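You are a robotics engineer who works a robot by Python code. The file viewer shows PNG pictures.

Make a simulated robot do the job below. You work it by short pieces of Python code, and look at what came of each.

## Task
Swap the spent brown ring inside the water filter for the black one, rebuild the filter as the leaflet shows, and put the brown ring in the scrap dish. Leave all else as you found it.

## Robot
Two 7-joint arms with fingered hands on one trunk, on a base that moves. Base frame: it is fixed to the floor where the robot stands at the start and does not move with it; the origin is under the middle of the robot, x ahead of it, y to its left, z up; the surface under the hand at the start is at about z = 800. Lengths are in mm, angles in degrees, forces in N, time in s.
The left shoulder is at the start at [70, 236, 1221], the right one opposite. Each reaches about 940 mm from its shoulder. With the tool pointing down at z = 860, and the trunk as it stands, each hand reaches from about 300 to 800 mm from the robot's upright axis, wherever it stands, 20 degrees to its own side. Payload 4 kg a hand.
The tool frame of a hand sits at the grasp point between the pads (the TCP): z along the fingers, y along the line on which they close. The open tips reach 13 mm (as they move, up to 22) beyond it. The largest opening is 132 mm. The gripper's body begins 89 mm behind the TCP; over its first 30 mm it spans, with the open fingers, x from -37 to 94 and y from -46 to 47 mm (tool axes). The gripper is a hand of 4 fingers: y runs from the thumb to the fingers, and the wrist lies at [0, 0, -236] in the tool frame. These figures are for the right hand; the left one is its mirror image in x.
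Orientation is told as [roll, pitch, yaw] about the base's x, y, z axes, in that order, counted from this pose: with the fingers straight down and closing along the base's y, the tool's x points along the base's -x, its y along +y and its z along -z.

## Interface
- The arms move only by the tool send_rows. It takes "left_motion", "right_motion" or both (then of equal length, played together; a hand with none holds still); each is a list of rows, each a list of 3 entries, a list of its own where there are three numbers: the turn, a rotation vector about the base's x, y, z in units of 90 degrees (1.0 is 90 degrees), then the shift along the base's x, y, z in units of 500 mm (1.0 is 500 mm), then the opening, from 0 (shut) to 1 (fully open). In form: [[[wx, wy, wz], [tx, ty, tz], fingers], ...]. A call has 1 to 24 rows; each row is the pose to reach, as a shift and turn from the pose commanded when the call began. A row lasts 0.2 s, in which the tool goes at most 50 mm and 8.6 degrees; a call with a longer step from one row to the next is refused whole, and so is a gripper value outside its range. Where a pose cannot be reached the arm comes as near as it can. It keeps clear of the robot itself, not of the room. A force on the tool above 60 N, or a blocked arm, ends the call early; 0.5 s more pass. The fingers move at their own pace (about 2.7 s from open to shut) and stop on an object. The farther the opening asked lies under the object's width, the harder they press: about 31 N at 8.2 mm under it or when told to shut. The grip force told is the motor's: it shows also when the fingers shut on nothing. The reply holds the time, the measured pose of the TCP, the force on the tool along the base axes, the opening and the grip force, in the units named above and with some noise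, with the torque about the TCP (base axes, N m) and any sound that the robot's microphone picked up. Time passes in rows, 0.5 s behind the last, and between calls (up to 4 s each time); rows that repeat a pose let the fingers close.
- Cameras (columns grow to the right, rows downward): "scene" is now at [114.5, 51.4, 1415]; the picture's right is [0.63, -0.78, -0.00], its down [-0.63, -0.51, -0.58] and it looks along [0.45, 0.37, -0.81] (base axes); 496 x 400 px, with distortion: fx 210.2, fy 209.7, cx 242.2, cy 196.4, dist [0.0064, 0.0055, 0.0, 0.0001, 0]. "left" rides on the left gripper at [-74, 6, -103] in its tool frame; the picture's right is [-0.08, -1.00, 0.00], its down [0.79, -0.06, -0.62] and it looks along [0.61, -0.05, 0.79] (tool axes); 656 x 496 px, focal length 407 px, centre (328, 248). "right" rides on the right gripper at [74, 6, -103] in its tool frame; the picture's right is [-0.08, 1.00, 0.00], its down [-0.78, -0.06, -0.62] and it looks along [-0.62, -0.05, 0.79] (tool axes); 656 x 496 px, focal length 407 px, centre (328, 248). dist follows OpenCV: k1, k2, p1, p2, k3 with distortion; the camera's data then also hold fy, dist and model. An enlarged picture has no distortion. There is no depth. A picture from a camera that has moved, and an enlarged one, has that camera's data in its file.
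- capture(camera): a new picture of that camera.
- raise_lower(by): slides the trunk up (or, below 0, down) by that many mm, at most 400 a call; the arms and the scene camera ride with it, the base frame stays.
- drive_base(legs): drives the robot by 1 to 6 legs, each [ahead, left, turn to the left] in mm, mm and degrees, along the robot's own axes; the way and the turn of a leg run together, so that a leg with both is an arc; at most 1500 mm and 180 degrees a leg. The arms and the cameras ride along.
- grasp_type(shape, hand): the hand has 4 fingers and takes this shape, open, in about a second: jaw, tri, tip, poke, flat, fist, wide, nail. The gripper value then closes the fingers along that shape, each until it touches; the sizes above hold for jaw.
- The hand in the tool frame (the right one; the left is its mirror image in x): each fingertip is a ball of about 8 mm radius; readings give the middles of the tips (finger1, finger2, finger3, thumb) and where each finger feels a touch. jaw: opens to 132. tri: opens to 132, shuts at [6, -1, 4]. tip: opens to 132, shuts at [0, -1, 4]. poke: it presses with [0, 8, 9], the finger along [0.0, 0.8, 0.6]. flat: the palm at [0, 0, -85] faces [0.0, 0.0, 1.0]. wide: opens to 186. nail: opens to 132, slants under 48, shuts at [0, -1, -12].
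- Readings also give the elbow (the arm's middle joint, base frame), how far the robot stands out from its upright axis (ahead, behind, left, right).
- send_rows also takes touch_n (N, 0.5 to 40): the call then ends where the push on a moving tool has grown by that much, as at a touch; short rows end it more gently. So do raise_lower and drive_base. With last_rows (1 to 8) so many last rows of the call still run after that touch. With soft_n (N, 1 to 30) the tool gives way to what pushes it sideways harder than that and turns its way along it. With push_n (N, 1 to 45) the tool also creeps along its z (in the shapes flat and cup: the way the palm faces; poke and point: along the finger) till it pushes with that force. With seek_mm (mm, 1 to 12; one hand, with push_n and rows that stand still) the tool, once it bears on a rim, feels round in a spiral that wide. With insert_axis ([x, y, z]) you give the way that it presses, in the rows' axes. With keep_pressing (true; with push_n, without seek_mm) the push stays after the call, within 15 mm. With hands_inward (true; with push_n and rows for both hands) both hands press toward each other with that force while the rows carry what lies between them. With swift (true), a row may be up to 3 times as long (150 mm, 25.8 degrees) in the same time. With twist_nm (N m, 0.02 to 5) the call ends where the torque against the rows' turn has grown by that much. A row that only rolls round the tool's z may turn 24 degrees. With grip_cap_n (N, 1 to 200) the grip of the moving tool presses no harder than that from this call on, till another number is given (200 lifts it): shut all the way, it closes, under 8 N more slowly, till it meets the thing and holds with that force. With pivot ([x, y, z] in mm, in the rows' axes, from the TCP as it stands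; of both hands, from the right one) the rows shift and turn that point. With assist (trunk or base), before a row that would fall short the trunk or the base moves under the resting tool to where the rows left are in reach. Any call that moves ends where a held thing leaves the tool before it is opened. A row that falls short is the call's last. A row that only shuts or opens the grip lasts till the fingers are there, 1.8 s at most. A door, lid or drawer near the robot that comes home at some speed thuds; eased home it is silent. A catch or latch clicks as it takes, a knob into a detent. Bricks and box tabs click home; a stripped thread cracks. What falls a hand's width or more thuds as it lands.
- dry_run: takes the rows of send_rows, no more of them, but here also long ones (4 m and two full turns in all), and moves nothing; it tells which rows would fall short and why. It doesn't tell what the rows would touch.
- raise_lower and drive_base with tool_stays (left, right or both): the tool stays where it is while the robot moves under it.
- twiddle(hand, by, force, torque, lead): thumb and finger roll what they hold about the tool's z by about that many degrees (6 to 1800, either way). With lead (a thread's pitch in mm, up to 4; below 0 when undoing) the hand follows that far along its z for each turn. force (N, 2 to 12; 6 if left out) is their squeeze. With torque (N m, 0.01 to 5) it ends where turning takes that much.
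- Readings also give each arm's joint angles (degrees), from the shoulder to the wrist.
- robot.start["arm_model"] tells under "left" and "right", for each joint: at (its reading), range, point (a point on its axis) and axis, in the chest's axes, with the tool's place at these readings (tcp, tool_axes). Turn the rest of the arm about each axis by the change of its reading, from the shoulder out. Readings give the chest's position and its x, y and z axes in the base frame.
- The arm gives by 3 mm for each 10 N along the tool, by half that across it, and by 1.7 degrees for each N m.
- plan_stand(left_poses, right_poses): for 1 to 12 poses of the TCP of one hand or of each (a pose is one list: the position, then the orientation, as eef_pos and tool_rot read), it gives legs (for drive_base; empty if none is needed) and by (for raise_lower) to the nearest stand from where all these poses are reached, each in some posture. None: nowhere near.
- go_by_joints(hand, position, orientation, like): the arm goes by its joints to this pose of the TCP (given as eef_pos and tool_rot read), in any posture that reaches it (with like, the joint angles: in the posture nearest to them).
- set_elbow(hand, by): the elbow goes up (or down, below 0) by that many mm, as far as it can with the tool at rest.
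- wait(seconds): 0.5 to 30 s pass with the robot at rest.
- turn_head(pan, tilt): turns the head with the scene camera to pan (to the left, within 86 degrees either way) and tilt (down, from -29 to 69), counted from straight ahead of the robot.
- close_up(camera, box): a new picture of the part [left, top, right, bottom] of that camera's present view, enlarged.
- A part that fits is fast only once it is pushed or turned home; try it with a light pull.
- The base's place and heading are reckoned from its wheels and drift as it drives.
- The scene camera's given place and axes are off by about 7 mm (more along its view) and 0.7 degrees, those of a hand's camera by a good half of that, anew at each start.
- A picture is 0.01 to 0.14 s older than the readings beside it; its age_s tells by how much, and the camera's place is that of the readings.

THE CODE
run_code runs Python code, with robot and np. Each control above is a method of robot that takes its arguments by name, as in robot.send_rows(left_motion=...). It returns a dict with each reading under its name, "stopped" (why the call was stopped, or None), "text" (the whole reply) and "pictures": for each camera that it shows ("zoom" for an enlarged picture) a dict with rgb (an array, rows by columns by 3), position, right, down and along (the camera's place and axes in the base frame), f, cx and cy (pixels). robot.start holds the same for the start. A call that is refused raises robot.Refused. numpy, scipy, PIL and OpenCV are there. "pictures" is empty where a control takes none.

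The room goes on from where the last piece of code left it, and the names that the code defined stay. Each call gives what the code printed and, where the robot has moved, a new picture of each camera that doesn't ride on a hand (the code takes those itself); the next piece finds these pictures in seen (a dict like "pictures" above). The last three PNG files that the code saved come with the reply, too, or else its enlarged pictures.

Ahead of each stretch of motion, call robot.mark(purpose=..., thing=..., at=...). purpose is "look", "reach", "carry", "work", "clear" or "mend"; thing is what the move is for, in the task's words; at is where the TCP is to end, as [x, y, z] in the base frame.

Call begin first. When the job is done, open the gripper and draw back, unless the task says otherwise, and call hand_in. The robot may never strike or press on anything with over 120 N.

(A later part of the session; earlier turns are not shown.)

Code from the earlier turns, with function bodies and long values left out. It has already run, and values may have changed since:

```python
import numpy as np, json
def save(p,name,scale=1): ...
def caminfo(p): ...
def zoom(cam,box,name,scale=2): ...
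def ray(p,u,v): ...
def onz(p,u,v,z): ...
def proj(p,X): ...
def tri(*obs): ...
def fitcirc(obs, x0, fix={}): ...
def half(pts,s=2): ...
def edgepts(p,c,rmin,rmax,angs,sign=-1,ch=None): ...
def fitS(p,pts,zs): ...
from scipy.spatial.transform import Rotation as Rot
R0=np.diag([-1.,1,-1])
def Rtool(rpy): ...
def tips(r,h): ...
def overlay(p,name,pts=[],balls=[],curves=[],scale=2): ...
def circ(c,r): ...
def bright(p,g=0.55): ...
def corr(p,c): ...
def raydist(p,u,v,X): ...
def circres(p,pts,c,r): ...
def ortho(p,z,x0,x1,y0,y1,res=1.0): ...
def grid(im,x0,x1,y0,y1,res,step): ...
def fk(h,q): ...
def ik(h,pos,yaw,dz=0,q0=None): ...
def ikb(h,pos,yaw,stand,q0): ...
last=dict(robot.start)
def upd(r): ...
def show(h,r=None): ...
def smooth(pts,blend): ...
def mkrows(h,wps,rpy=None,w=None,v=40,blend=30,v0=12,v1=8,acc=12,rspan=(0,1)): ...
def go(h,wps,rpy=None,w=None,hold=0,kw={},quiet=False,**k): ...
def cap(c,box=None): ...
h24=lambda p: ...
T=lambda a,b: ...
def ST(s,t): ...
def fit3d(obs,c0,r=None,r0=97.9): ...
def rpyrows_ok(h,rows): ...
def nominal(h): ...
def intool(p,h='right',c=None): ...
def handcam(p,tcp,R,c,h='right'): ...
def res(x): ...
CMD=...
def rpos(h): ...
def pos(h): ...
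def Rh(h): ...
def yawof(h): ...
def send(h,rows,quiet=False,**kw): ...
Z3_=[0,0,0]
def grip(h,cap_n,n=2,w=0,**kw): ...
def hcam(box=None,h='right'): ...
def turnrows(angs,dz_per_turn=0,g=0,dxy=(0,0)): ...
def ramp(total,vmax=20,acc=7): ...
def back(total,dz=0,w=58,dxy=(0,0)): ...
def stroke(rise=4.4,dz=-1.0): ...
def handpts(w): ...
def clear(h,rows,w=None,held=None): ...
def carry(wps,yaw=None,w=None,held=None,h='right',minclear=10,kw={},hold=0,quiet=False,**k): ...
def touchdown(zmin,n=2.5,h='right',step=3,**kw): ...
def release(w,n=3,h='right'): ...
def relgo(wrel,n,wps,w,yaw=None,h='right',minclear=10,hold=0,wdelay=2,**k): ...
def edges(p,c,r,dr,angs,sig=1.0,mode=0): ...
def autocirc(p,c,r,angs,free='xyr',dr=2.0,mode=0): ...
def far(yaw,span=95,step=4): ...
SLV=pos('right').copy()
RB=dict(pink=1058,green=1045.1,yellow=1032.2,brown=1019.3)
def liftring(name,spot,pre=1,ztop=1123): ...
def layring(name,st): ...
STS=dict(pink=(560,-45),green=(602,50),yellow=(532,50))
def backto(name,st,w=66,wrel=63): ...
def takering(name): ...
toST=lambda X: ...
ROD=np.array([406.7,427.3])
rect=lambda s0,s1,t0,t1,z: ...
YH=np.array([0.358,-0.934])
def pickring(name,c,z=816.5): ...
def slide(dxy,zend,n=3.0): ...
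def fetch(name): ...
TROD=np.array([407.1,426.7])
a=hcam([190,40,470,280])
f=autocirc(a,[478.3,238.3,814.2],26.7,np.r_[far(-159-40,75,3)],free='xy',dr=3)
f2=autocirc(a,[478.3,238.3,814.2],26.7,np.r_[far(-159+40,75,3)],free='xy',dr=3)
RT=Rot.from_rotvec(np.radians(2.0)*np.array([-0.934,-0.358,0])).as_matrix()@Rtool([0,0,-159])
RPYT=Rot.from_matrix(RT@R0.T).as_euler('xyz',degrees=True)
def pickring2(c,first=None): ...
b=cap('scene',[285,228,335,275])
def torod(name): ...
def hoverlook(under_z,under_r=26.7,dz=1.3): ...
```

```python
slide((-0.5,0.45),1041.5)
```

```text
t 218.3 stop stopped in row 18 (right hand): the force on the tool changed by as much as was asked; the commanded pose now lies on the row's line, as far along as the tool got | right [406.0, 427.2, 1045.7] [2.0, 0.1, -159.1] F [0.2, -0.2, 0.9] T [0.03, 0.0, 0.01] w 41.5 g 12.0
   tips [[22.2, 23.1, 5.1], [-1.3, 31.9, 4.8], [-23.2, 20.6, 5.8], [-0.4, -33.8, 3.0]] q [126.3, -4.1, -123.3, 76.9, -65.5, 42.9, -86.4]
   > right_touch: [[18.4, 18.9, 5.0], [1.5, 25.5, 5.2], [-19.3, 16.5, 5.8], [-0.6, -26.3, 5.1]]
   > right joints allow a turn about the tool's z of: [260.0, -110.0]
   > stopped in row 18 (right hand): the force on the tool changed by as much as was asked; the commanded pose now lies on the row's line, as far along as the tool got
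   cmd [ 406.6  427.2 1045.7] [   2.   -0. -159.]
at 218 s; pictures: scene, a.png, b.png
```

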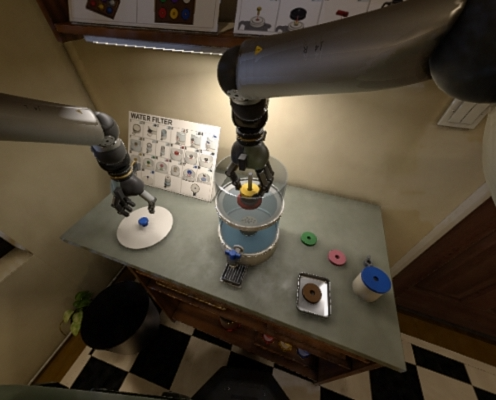

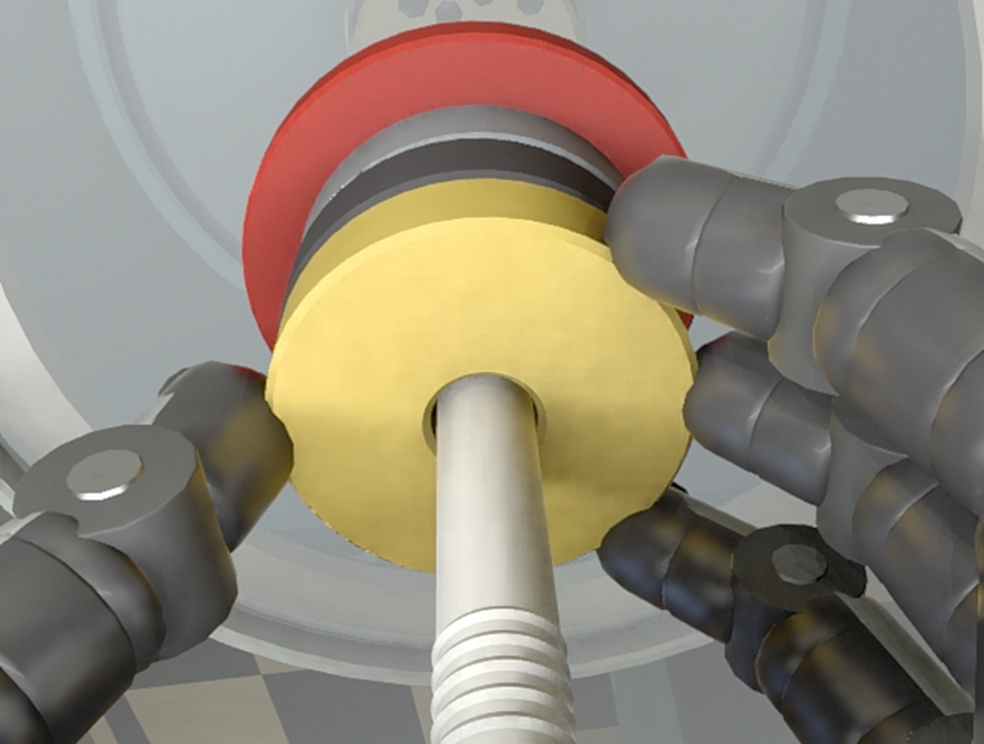

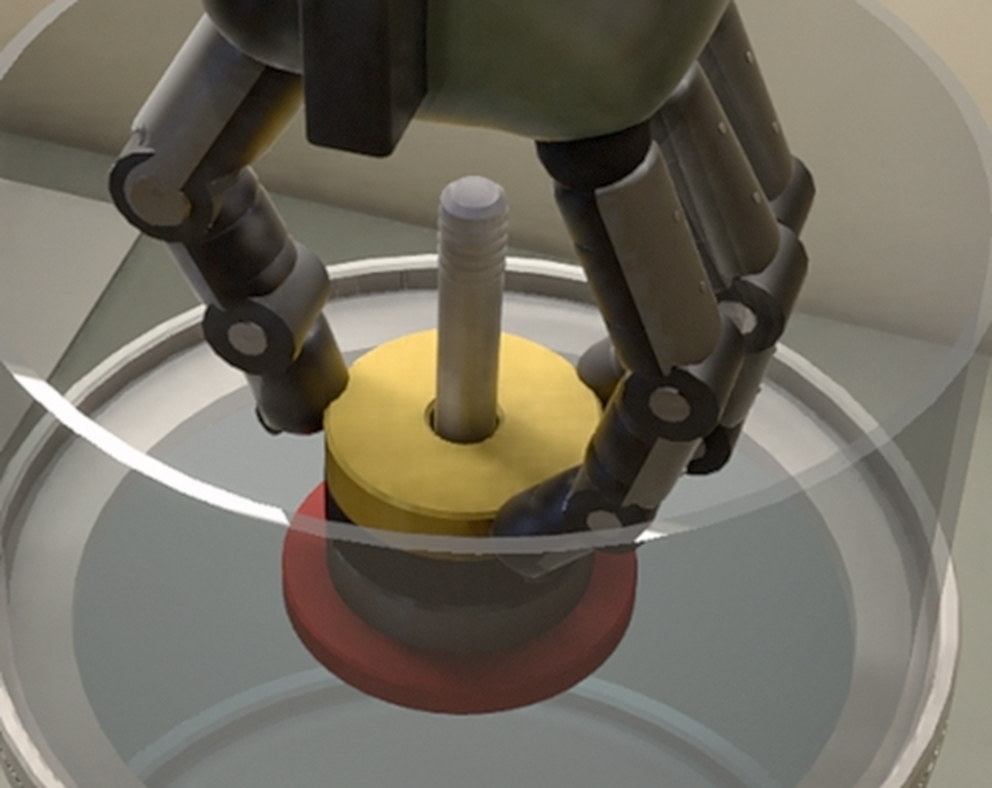

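```python
TROD=np.array([406.7,427.1])
f=fetch('green')
assert f is not None and abs(f[3]-26.7)<0.5
pickring2(f[:2])
```

```text
18 {'tank': (13, 0.0), 'shelf': (27, 12.5), 'wall': (180, 18.0)} every row is in reach
t 224.0 stop None | right [543.5, 259.2, 852.1] [2.0, 0.1, -159.0] F [-0.1, -0.4, 0.1] T [0.02, -0.01, 0.01] w 63.4 g 0.1
   tips [[22.9, 38.6, 4.6], [-0.2, 39.9, 4.8], [-22.6, 39.1, 4.5], [0.1, -42.4, 3.8]] q [104.9, 25.1, -125.3, 88.0, -63.4, 13.7, -103.3]
   > right joints allow a turn about the tool's z of: [280.0, -80.0]
   cmd [544.4 262.2 852. ] [   2.   -0. -159.]
(array([543.81022561, 262.93443054, 814.2       ,  26.87948783]), 0.03420724407981268) [544.0816 262.9632]
4 {'tank': (39, 4.0), 'shelf': (183, 0.0), 'wall': (180, 4.0)} every row is in reach
t 226.4 stop stopped in row 4 (right hand): the force on the tool changed by as much as was asked; the commanded pose now lies on the row's line, as far along as the tool got | right [543.2, 260.9, 816.0] [2.0, 0.1, -159.0] F [0.1, 0.0, 0.3] T [0.04, -0.03, 0.02] w 63.4 g 0.1
   tips [[22.9, 38.6, 4.6], [-0.2, 39.9, 4.8], [-22.6, 39.1, 4.5], [-0.8, -41.6, 4.1]] q [100.9, 24.1, -126.1, 85.6, -60.9, 11.5, -103.9]
   > right joints allow a turn about the tool's z of: [280.0, -80.0]
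   > stopped in row 4 (right hand): the force on the tool changed by as much as was asked; the commanded pose now lies on the row's line, as far along as the tool got
   cmd [544.  262.4 816. ] [   2.   -0. -159.]
t 228.4 stop None | right [543.2, 260.9, 816.0] [2.0, 0.1, -159.0] F [-0.1, -0.7, 0.3] T [0.01, 0.02, 0.02] w 42.4 g 11.8
   tips [[23.1, 23.3, 5.0], [-0.1, 32.0, 4.8], [-23.2, 21.9, 4.8], [-0.5, -33.7, 2.8]] q [100.9, 24.0, -126.1, 85.6, -60.9, 11.5, -103.9]
   > left_mean force: [-0.01, 0.15, 0.08]
   > right_mean force: [-0.02, -0.11, 0.09]
   > right_touch: [[18.8, 19.0, 4.9], [0.7, 25.8, 4.6], [-19.2, 17.0, 4.8], [-1.1, -26.6, 2.8]]
   > right joints allow a turn about the tool's z of: [280.0, -80.0]
   cmd [544.  262.4 816.3] [   2.   -0. -159.]
at 228 s; pictures: scene, b.png, c.png
```

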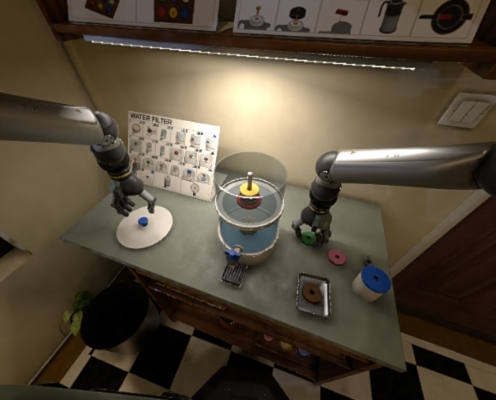

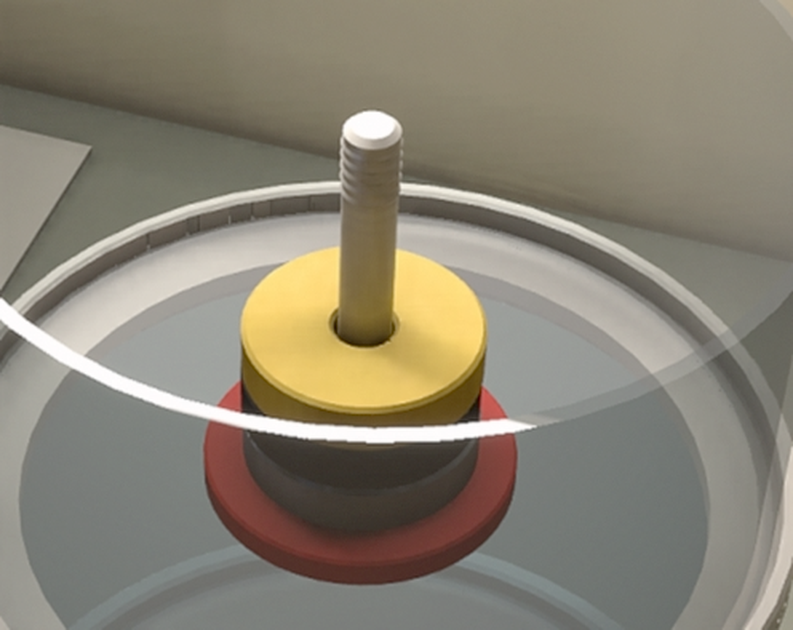

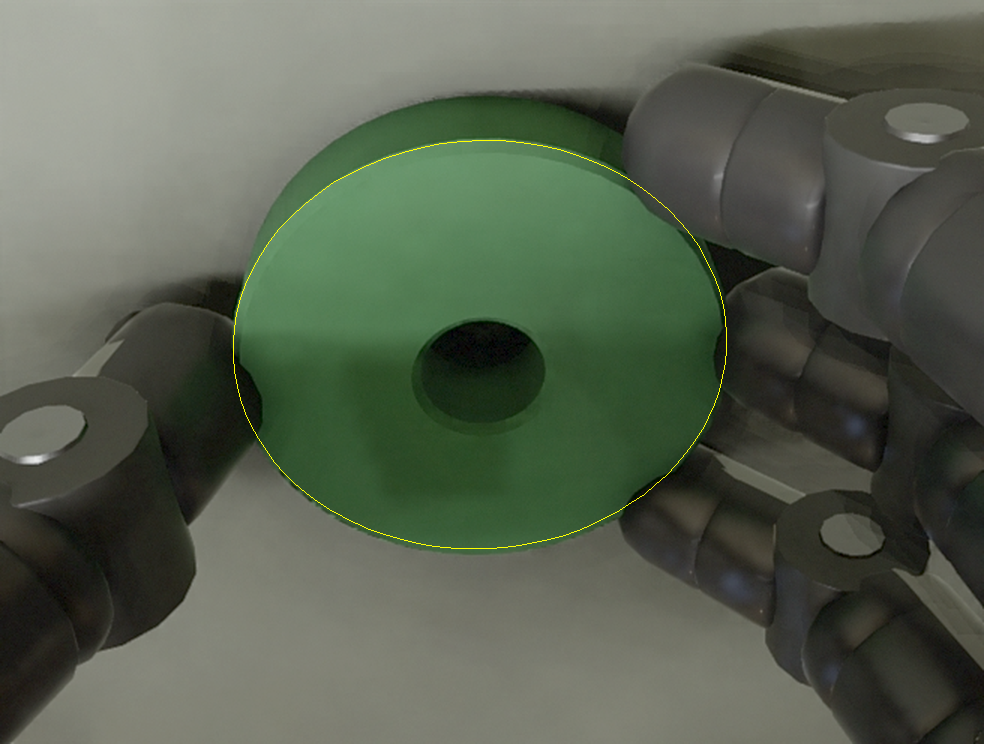

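```python
torod('green')
H=hoverlook(1044.6)
```

```text
17 {'tank': (20, 11.2), 'shelf': (27, 7.0), 'wall': (180, 4.0)} every row is in reach
t 232.0 stop None | right [405.3, 428.3, 1119.0] [2.0, 0.0, -159.0] F [-0.3, 0.4, -1.1] T [0.0, 0.0, -0.02] w 41.6 g 11.7
   tips [[23.1, 23.3, 5.0], [-0.1, 32.0, 4.8], [-22.9, 21.2, 5.0], [-0.5, -33.7, 2.8]] q [132.9, -6.9, -124.1, 69.9, -71.8, 52.7, -94.0]
   > right_touch: [[19.2, 18.5, 5.7], [0.9, 26.9, 5.0], [-18.6, 17.2, 4.6], [-0.2, -27.1, 3.7]]
   > right joints allow a turn about the tool's z of: [270.0, -100.0]
   cmd [ 406.7  427.1 1120. ] [   2.   -0. -159.]
held [ 406.44  427.8  1118.7    26.7 ] [ 407.69  427.92 1119.94   26.7 ] 0.05 
under [ 406.59  426.27 1044.6    26.7 ] 0.14 87 red [ 406.92  426.32 1004.3    36.06] 0.16 82
at 232 s; pictures: scene, a.png, b.png
```

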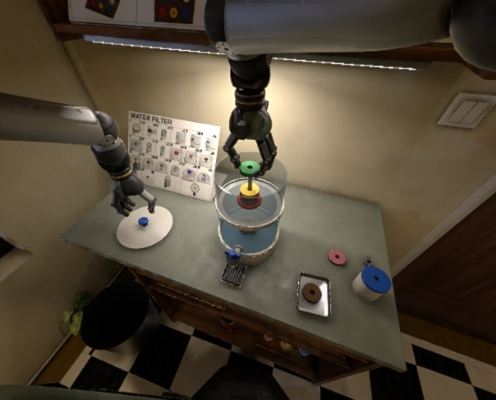

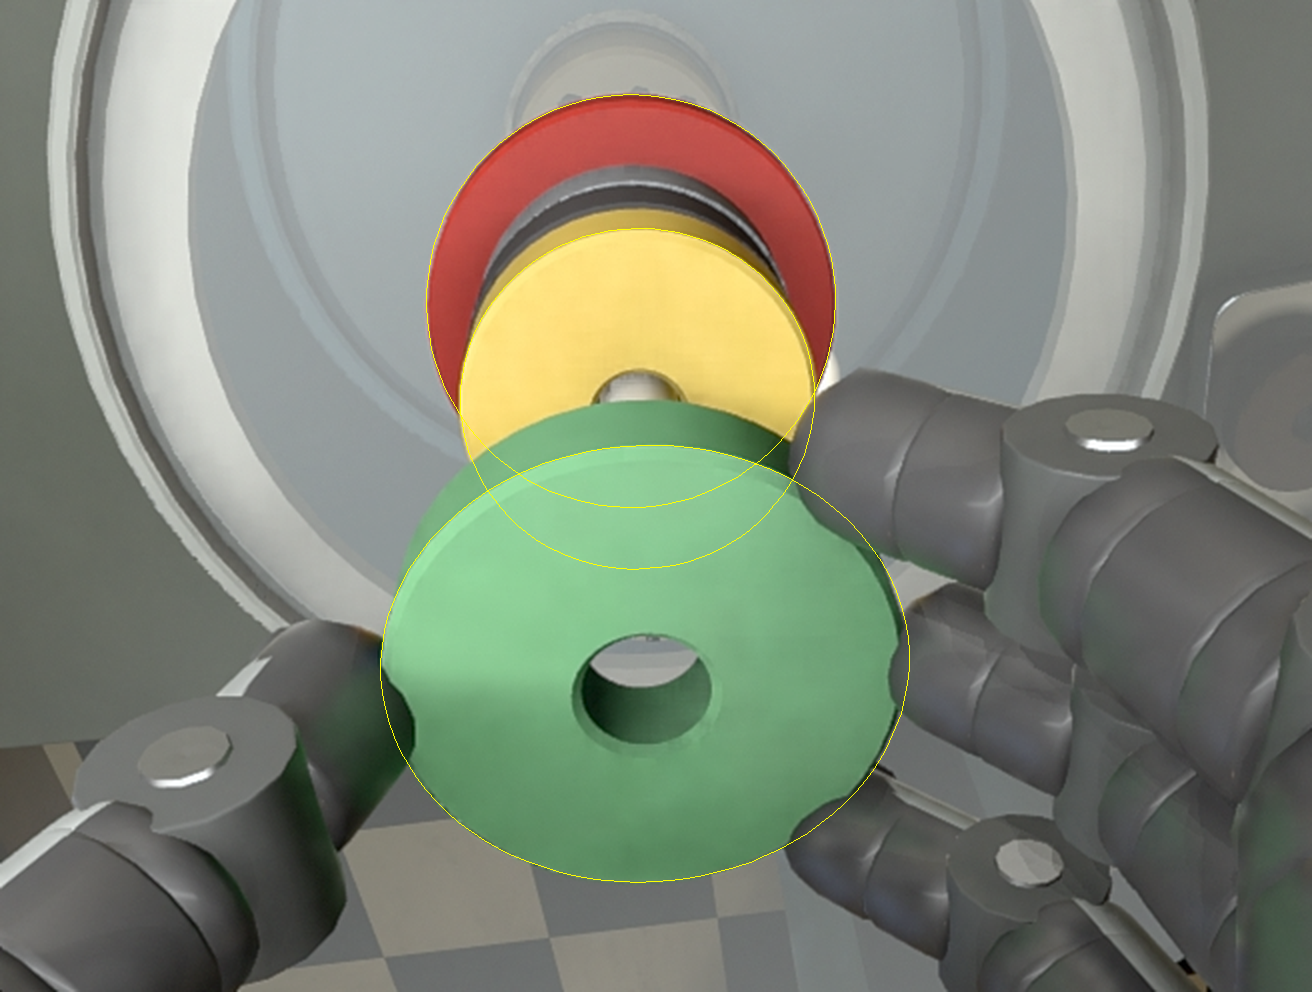

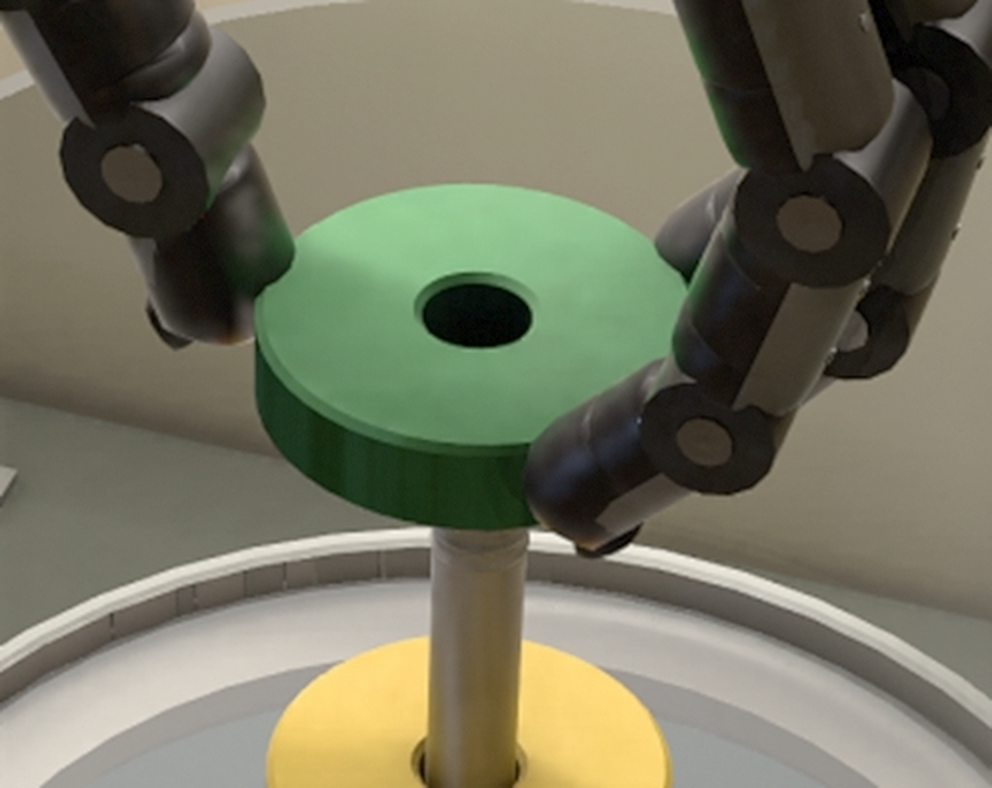

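```python
slide((-0.05,-1.45),1054.5)
```

```text
t 235.7 stop stopped in row 15 (right hand): the force on the tool changed by as much as was asked; the commanded pose now lies on the row's line, as far along as the tool got | right [405.3, 426.7, 1057.4] [2.0, 0.1, -159.0] F [0.2, 0.8, 0.6] T [-0.03, -0.01, 0.03] w 38.7 g 12.1
   tips [[23.0, 21.1, 5.3], [-0.6, 31.4, 5.2], [-23.5, 18.6, 4.5], [-0.1, -31.9, 3.6]] q [126.8, -4.0, -122.0, 75.7, -68.2, 43.7, -88.4]
   > right_touch: [[18.9, 17.8, 6.2], [0.6, 25.4, 4.7], [-19.7, 15.3, 5.6], [-0.7, -26.6, 2.6]]
   > right joints allow a turn about the tool's z of: [270.0, -110.0]
   > stopped in row 15 (right hand): the force on the tool changed by as much as was asked; the commanded pose now lies on the row's line, as far along as the tool got
   cmd [ 406.6  425.6 1057.3] [   2.   -0. -159.]
at 236 s; pictures: scene, a.png, b.png
```

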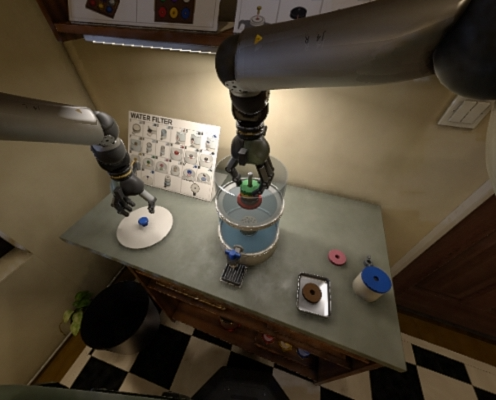

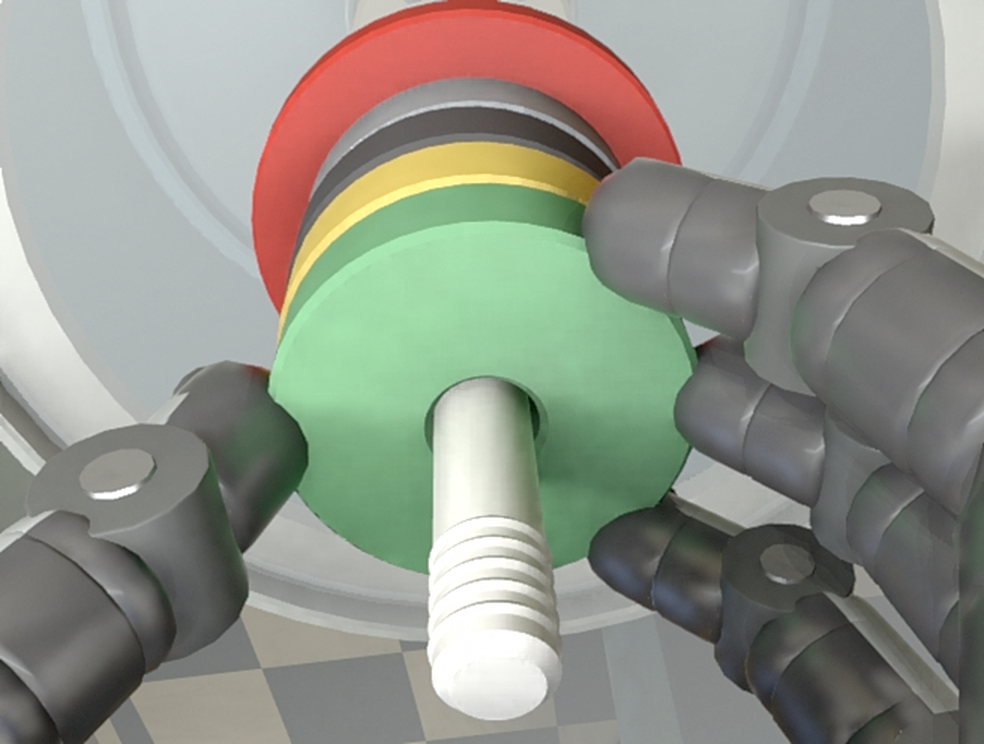

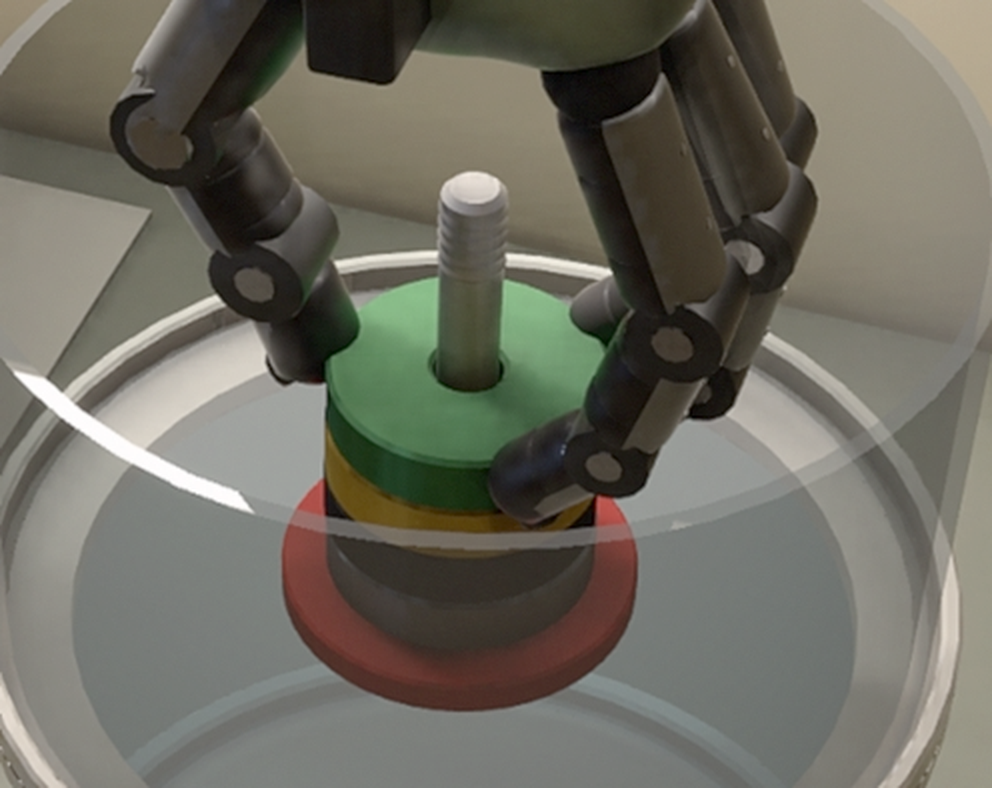

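```python
TROD=np.array([406.6,426.6])
f=fetch('pink')
assert abs(f[3]-26.7)<0.5
pickring2(f[:2])
```

```text
18 {'tank': (12, 0.0), 'shelf': (35, 8.8), 'wall': (222, 18.0)} every row is in reach
t 240.8 stop None | right [538.2, 157.6, 851.2] [2.0, 0.0, -158.9] F [0.1, -0.2, 0.0] T [-0.01, -0.01, 0.02] w 63.0 g 0.0
   tips [[22.8, 38.7, 5.3], [0.2, 40.3, 5.7], [-23.0, 39.7, 5.1], [-0.5, -40.8, 4.1]] q [108.2, 41.7, -127.0, 104.3, -64.7, 6.5, -105.5]
   > right joints allow a turn about the tool's z of: [280.0, -70.0]
   cmd [539.2 158.4 852. ] [   2.   -0. -159.]
(array([538.41162796, 158.75443215, 814.2       ,  26.44709252]), 0.05859021516936558) [538.8636 159.1972]
4 {'tank': (123, 0.0), 'shelf': (190, 0.0), 'wall': (222, 1.5)} every row is in reach
t 243.4 stop stopped in row 5 (right hand): the force on the tool changed by as much as was asked; the commanded pose now lies on the row's line, as far along as the tool got | right [536.8, 158.0, 815.2] [2.0, 0.0, -159.0] F [-0.2, 0.0, -0.2] T [0.02, 0.01, -0.01] w 62.8 g 0.1
   tips [[22.8, 38.7, 5.3], [0.2, 40.3, 5.7], [-23.0, 39.7, 5.1], [-0.5, -40.8, 4.1]] q [101.2, 41.9, -124.1, 101.4, -64.1, 2.3, -107.5]
   > right joints allow a turn about the tool's z of: [280.0, -70.0]
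   > stopped in row 5 (right hand): the force on the tool changed by as much as was asked; the commanded pose now lies on the row's line, as far along as the tool got
   cmd [538.6 158.2 815.2] [   2.   -0. -159.]
t 245.4 stop None | right [536.6, 158.0, 815.2] [2.0, 0.0, -159.0] F [-0.7, -0.1, 0.3] T [-0.05, 0.02, -0.01] w 41.4 g 12.4
   tips [[23.3, 22.2, 5.3], [0.9, 32.3, 5.4], [-23.8, 22.3, 5.2], [-0.7, -34.0, 2.9]] q [101.2, 41.8, -124.1, 101.4, -64.1, 2.3, -107.5]
   > left_mean force: [0.02, -0.17, 0.04]
   > right_mean force: [0.18, -0.41, 0.29]
   > right_touch: [[18.4, 19.2, 4.8], [0.6, 26.2, 5.5], [-18.2, 18.1, 4.7], [-1.1, -26.8, 3.5]]
   > right joints allow a turn about the tool's z of: [280.0, -70.0]
   cmd [538.6 158.2 815.5] [   2.   -0. -159.]
at 245 s; pictures: scene, b.png, c.png
```

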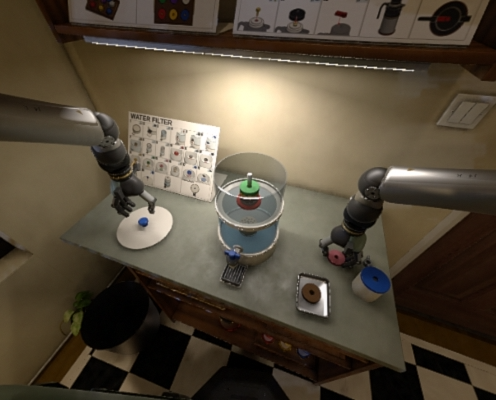

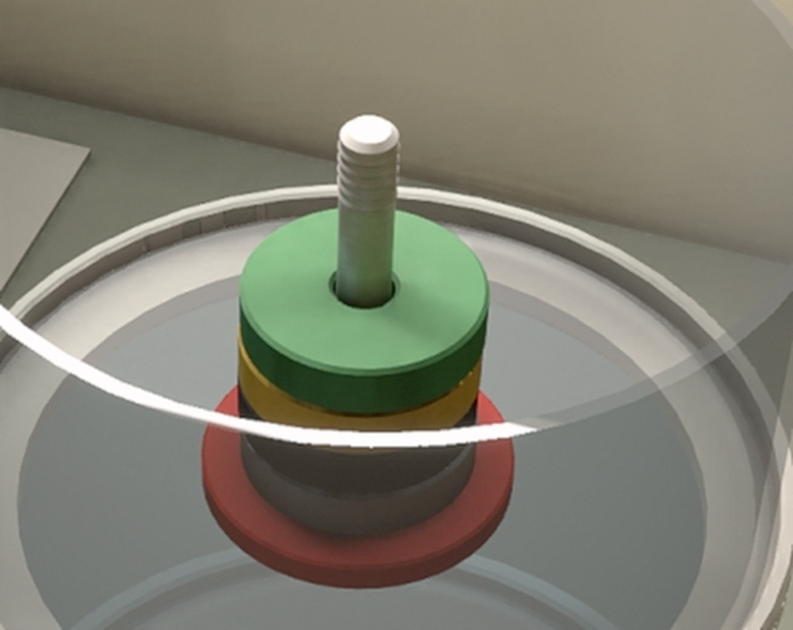

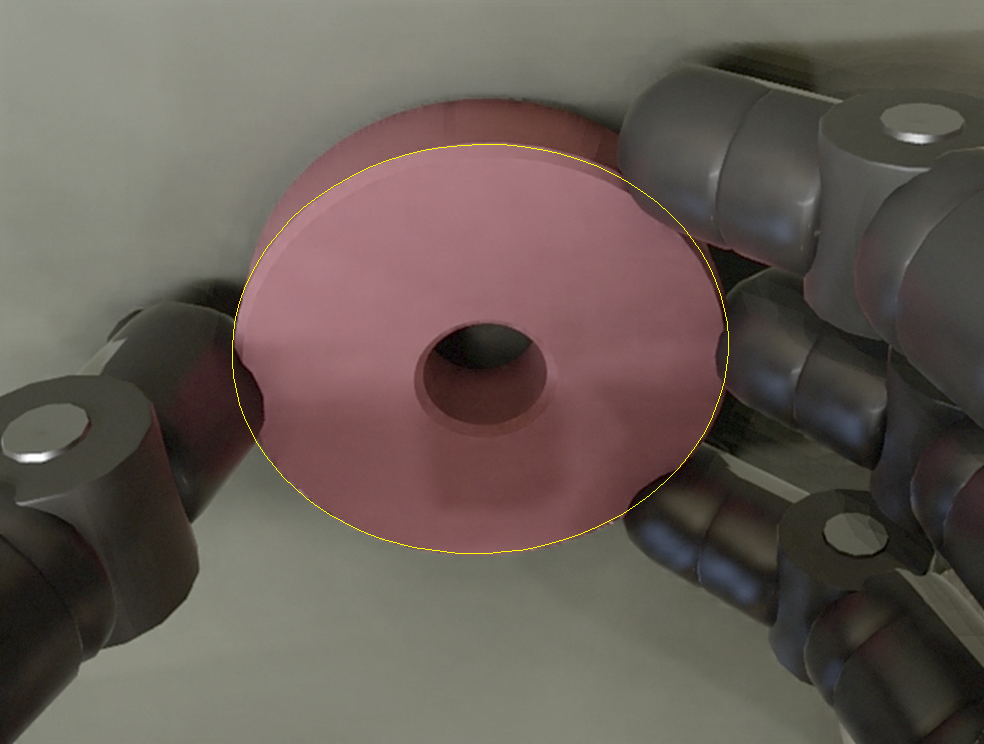

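```python
torod('pink')
H=hoverlook(1057.5)
```

```text
18 {'tank': (20, 12.2), 'shelf': (37, 11.0), 'wall': (222, 0.0)} every row is in reach
t 249.9 stop None | right [406.1, 426.5, 1119.2] [1.9, 0.1, -159.0] F [0.6, 0.6, 0.0] T [-0.01, 0.01, -0.02] w 41.4 g 12.3
   tips [[23.3, 22.2, 5.3], [0.9, 32.3, 5.4], [-23.8, 22.3, 5.2], [-0.7, -34.0, 2.9]] q [133.4, -6.4, -124.7, 71.4, -70.1, 52.7, -92.6]
   > right_touch: [[18.5, 18.8, 4.9], [0.8, 26.5, 5.7], [-18.3, 18.4, 4.9], [-0.3, -26.7, 3.4]]
   > right joints allow a turn about the tool's z of: [270.0, -100.0]
   cmd [ 406.6  426.6 1120. ] [   2.   -0. -159.]
held [ 406.31  427.34 1118.7    26.7 ] [ 406.98  427.23 1119.33   26.7 ] 0.06 
under [ 406.48  427.05 1057.5    26.7 ] 0.07 80 red [ 406.92  427.61 1004.3    35.89] 0.14 84
at 250 s; pictures: scene, a.png, b.png
```

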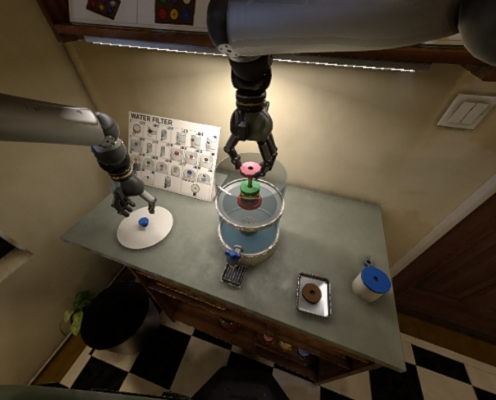

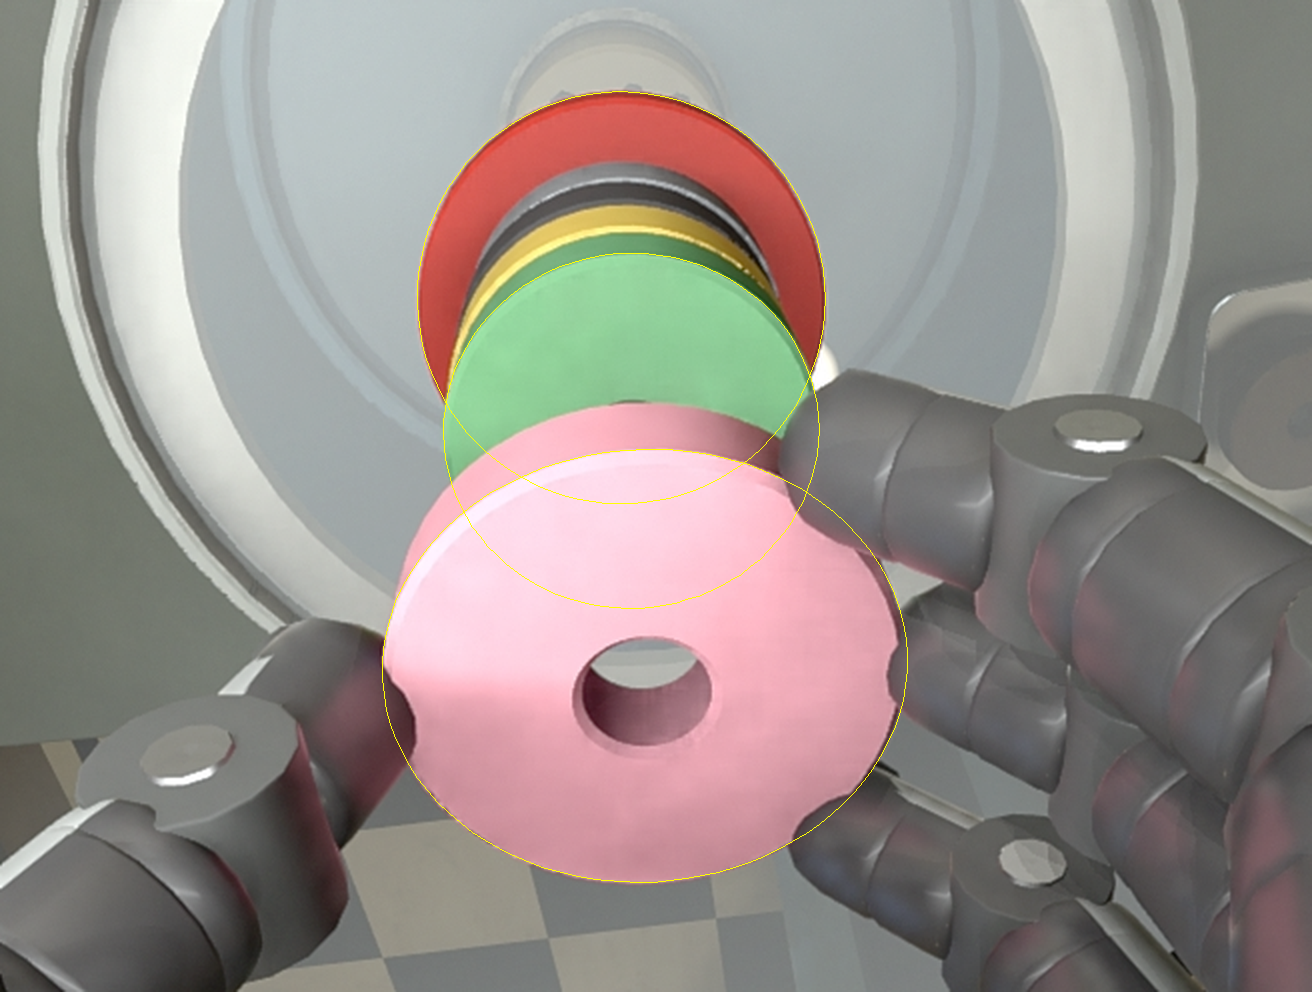

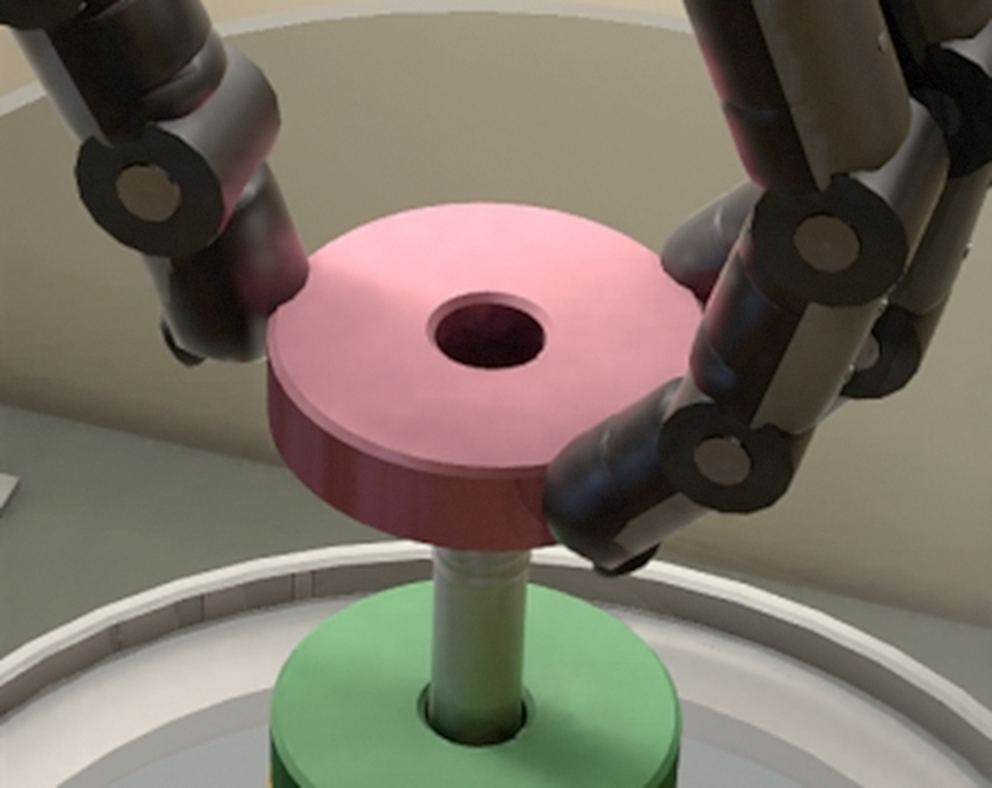

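```python
slide((0.0,0.1),1067.5)
```

```text
t 253.3 stop stopped in row 13 (right hand): the force on the tool changed by as much as was asked; the commanded pose now lies on the row's line, as far along as the tool got | right [405.2, 427.6, 1071.5] [1.9, 0.1, -159.0] F [0.4, 0.5, 0.6] T [-0.02, -0.02, 0.01] w 41.4 g 11.5
   tips [[23.3, 22.2, 5.3], [0.9, 32.3, 5.4], [-23.4, 20.5, 4.9], [-0.7, -34.0, 2.9]] q [128.6, -4.6, -123.1, 75.4, -67.4, 45.8, -88.3]
   > right_touch: [[17.8, 18.8, 5.1], [0.6, 25.7, 4.7], [-18.3, 16.6, 5.1], [-0.7, -27.0, 4.3]]
   > right joints allow a turn about the tool's z of: [270.0, -110.0]
   > stopped in row 13 (right hand): the force on the tool changed by as much as was asked; the commanded pose now lies on the row's line, as far along as the tool got
   cmd [ 406.6  426.7 1071.5] [   2.   -0. -159.]
at 253 s; pictures: scene, a.png, b.png
```

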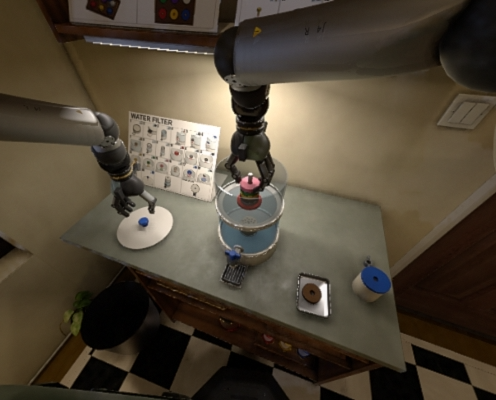

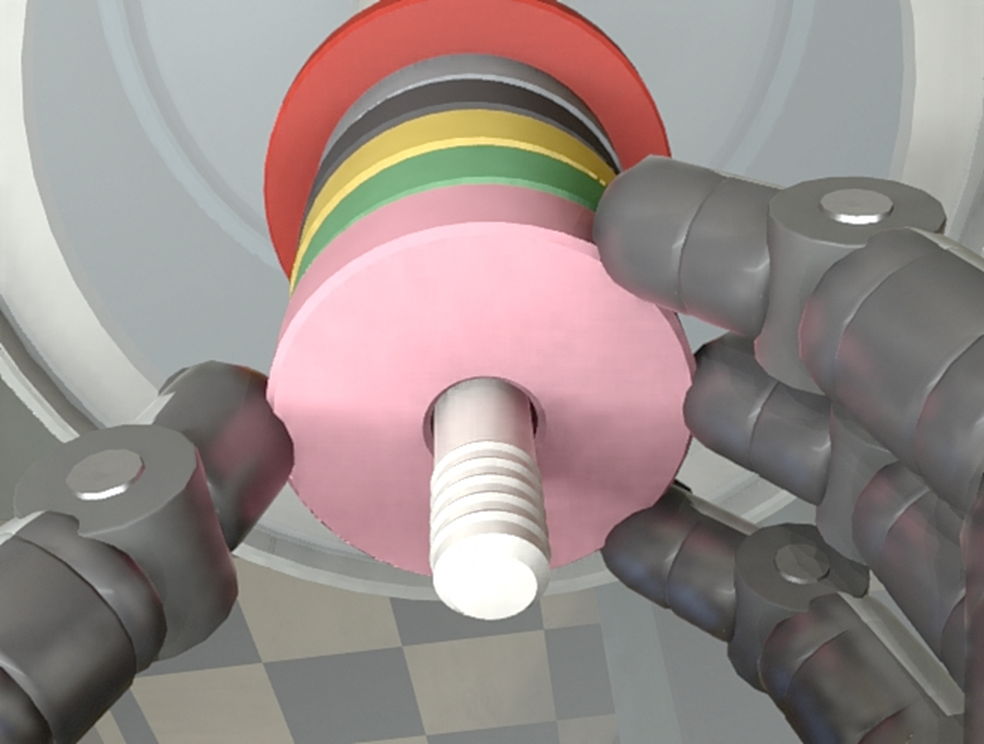

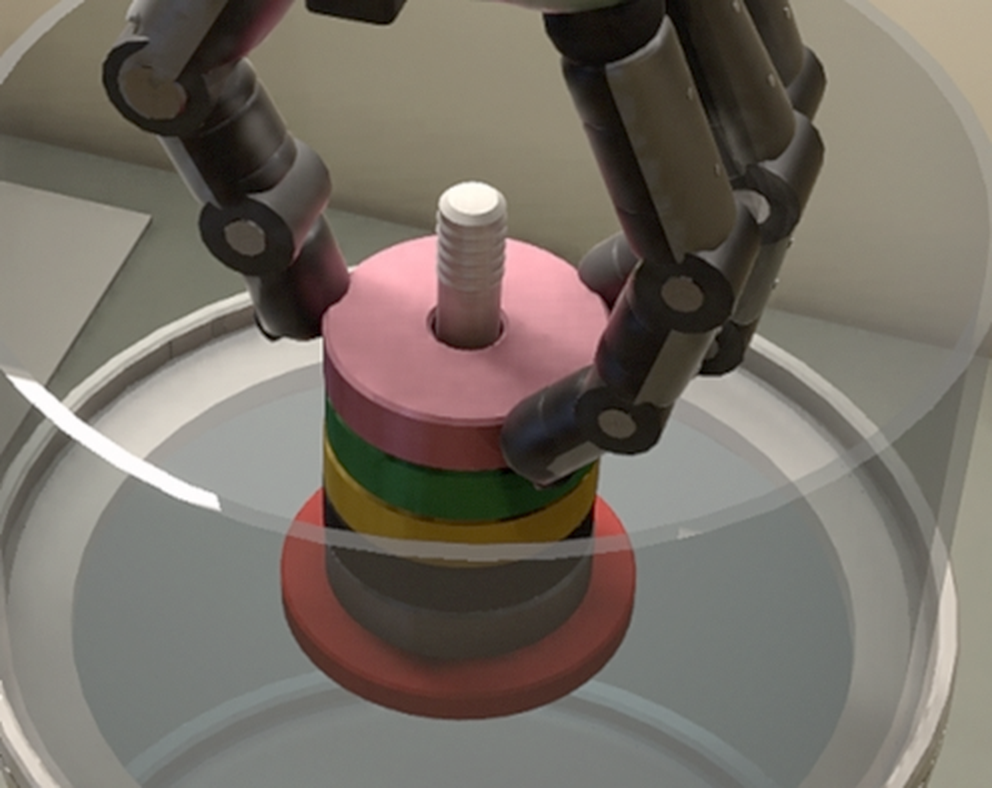

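```python
robot.mark(purpose='reach',thing='sleeve with blue disc',at=[*SLV.round(0)])
relgo(63,2,[(*pos('right')[:2],1146),(*ST(520,30),1146),(*SLV[:2],1020),(*SLV[:2],915)],w=86,yaw=-159,blend=[24,60,70],minclear=8,wdelay=5)
a=hcam([190,20,470,280]);f=autocirc(a,[*SLV[:2],878.2],35.7,far(-159,85),dr=3);print(f[:2],SLV)
overlay(bright(a,0.6),'a.png',curves=[circ(f[0][:3],f[0][3]),circ([*f[0][:2],802],35)],scale=2)
b=cap('scene',[228,163,276,213]);save(bright(b,0.7),'b.png',2)
```

```text
18 {'tank': (10, 3.0), 'shelf': (39, 5.0), 'wall': (249, 0.0)} every row is in reach
t 259.1 stop None | right [498.8, 52.6, 914.1] [0.2, 0.1, -158.8] F [0.0, 0.1, 0.3] T [-0.02, -0.01, 0.02] w 85.7 g 0.1
   tips [[22.2, 50.3, 5.2], [-0.5, 51.6, 6.2], [-22.7, 50.7, 5.4], [-0.2, -53.1, 3.8]] q [128.1, 60.9, -136.7, 125.4, -70.1, 7.1, -107.0]
   > right joints allow a turn about the tool's z of: [280.0, -60.0]
   cmd [499.5  52.2 915. ] [   0.    0. -159.]
(array([499.17697266,  53.05000453, 878.2       ,  35.55089551]), 0.0024560770704340484) [499.53   52.21  858.775]
at 259 s; pictures: scene, a.png, b.png
```

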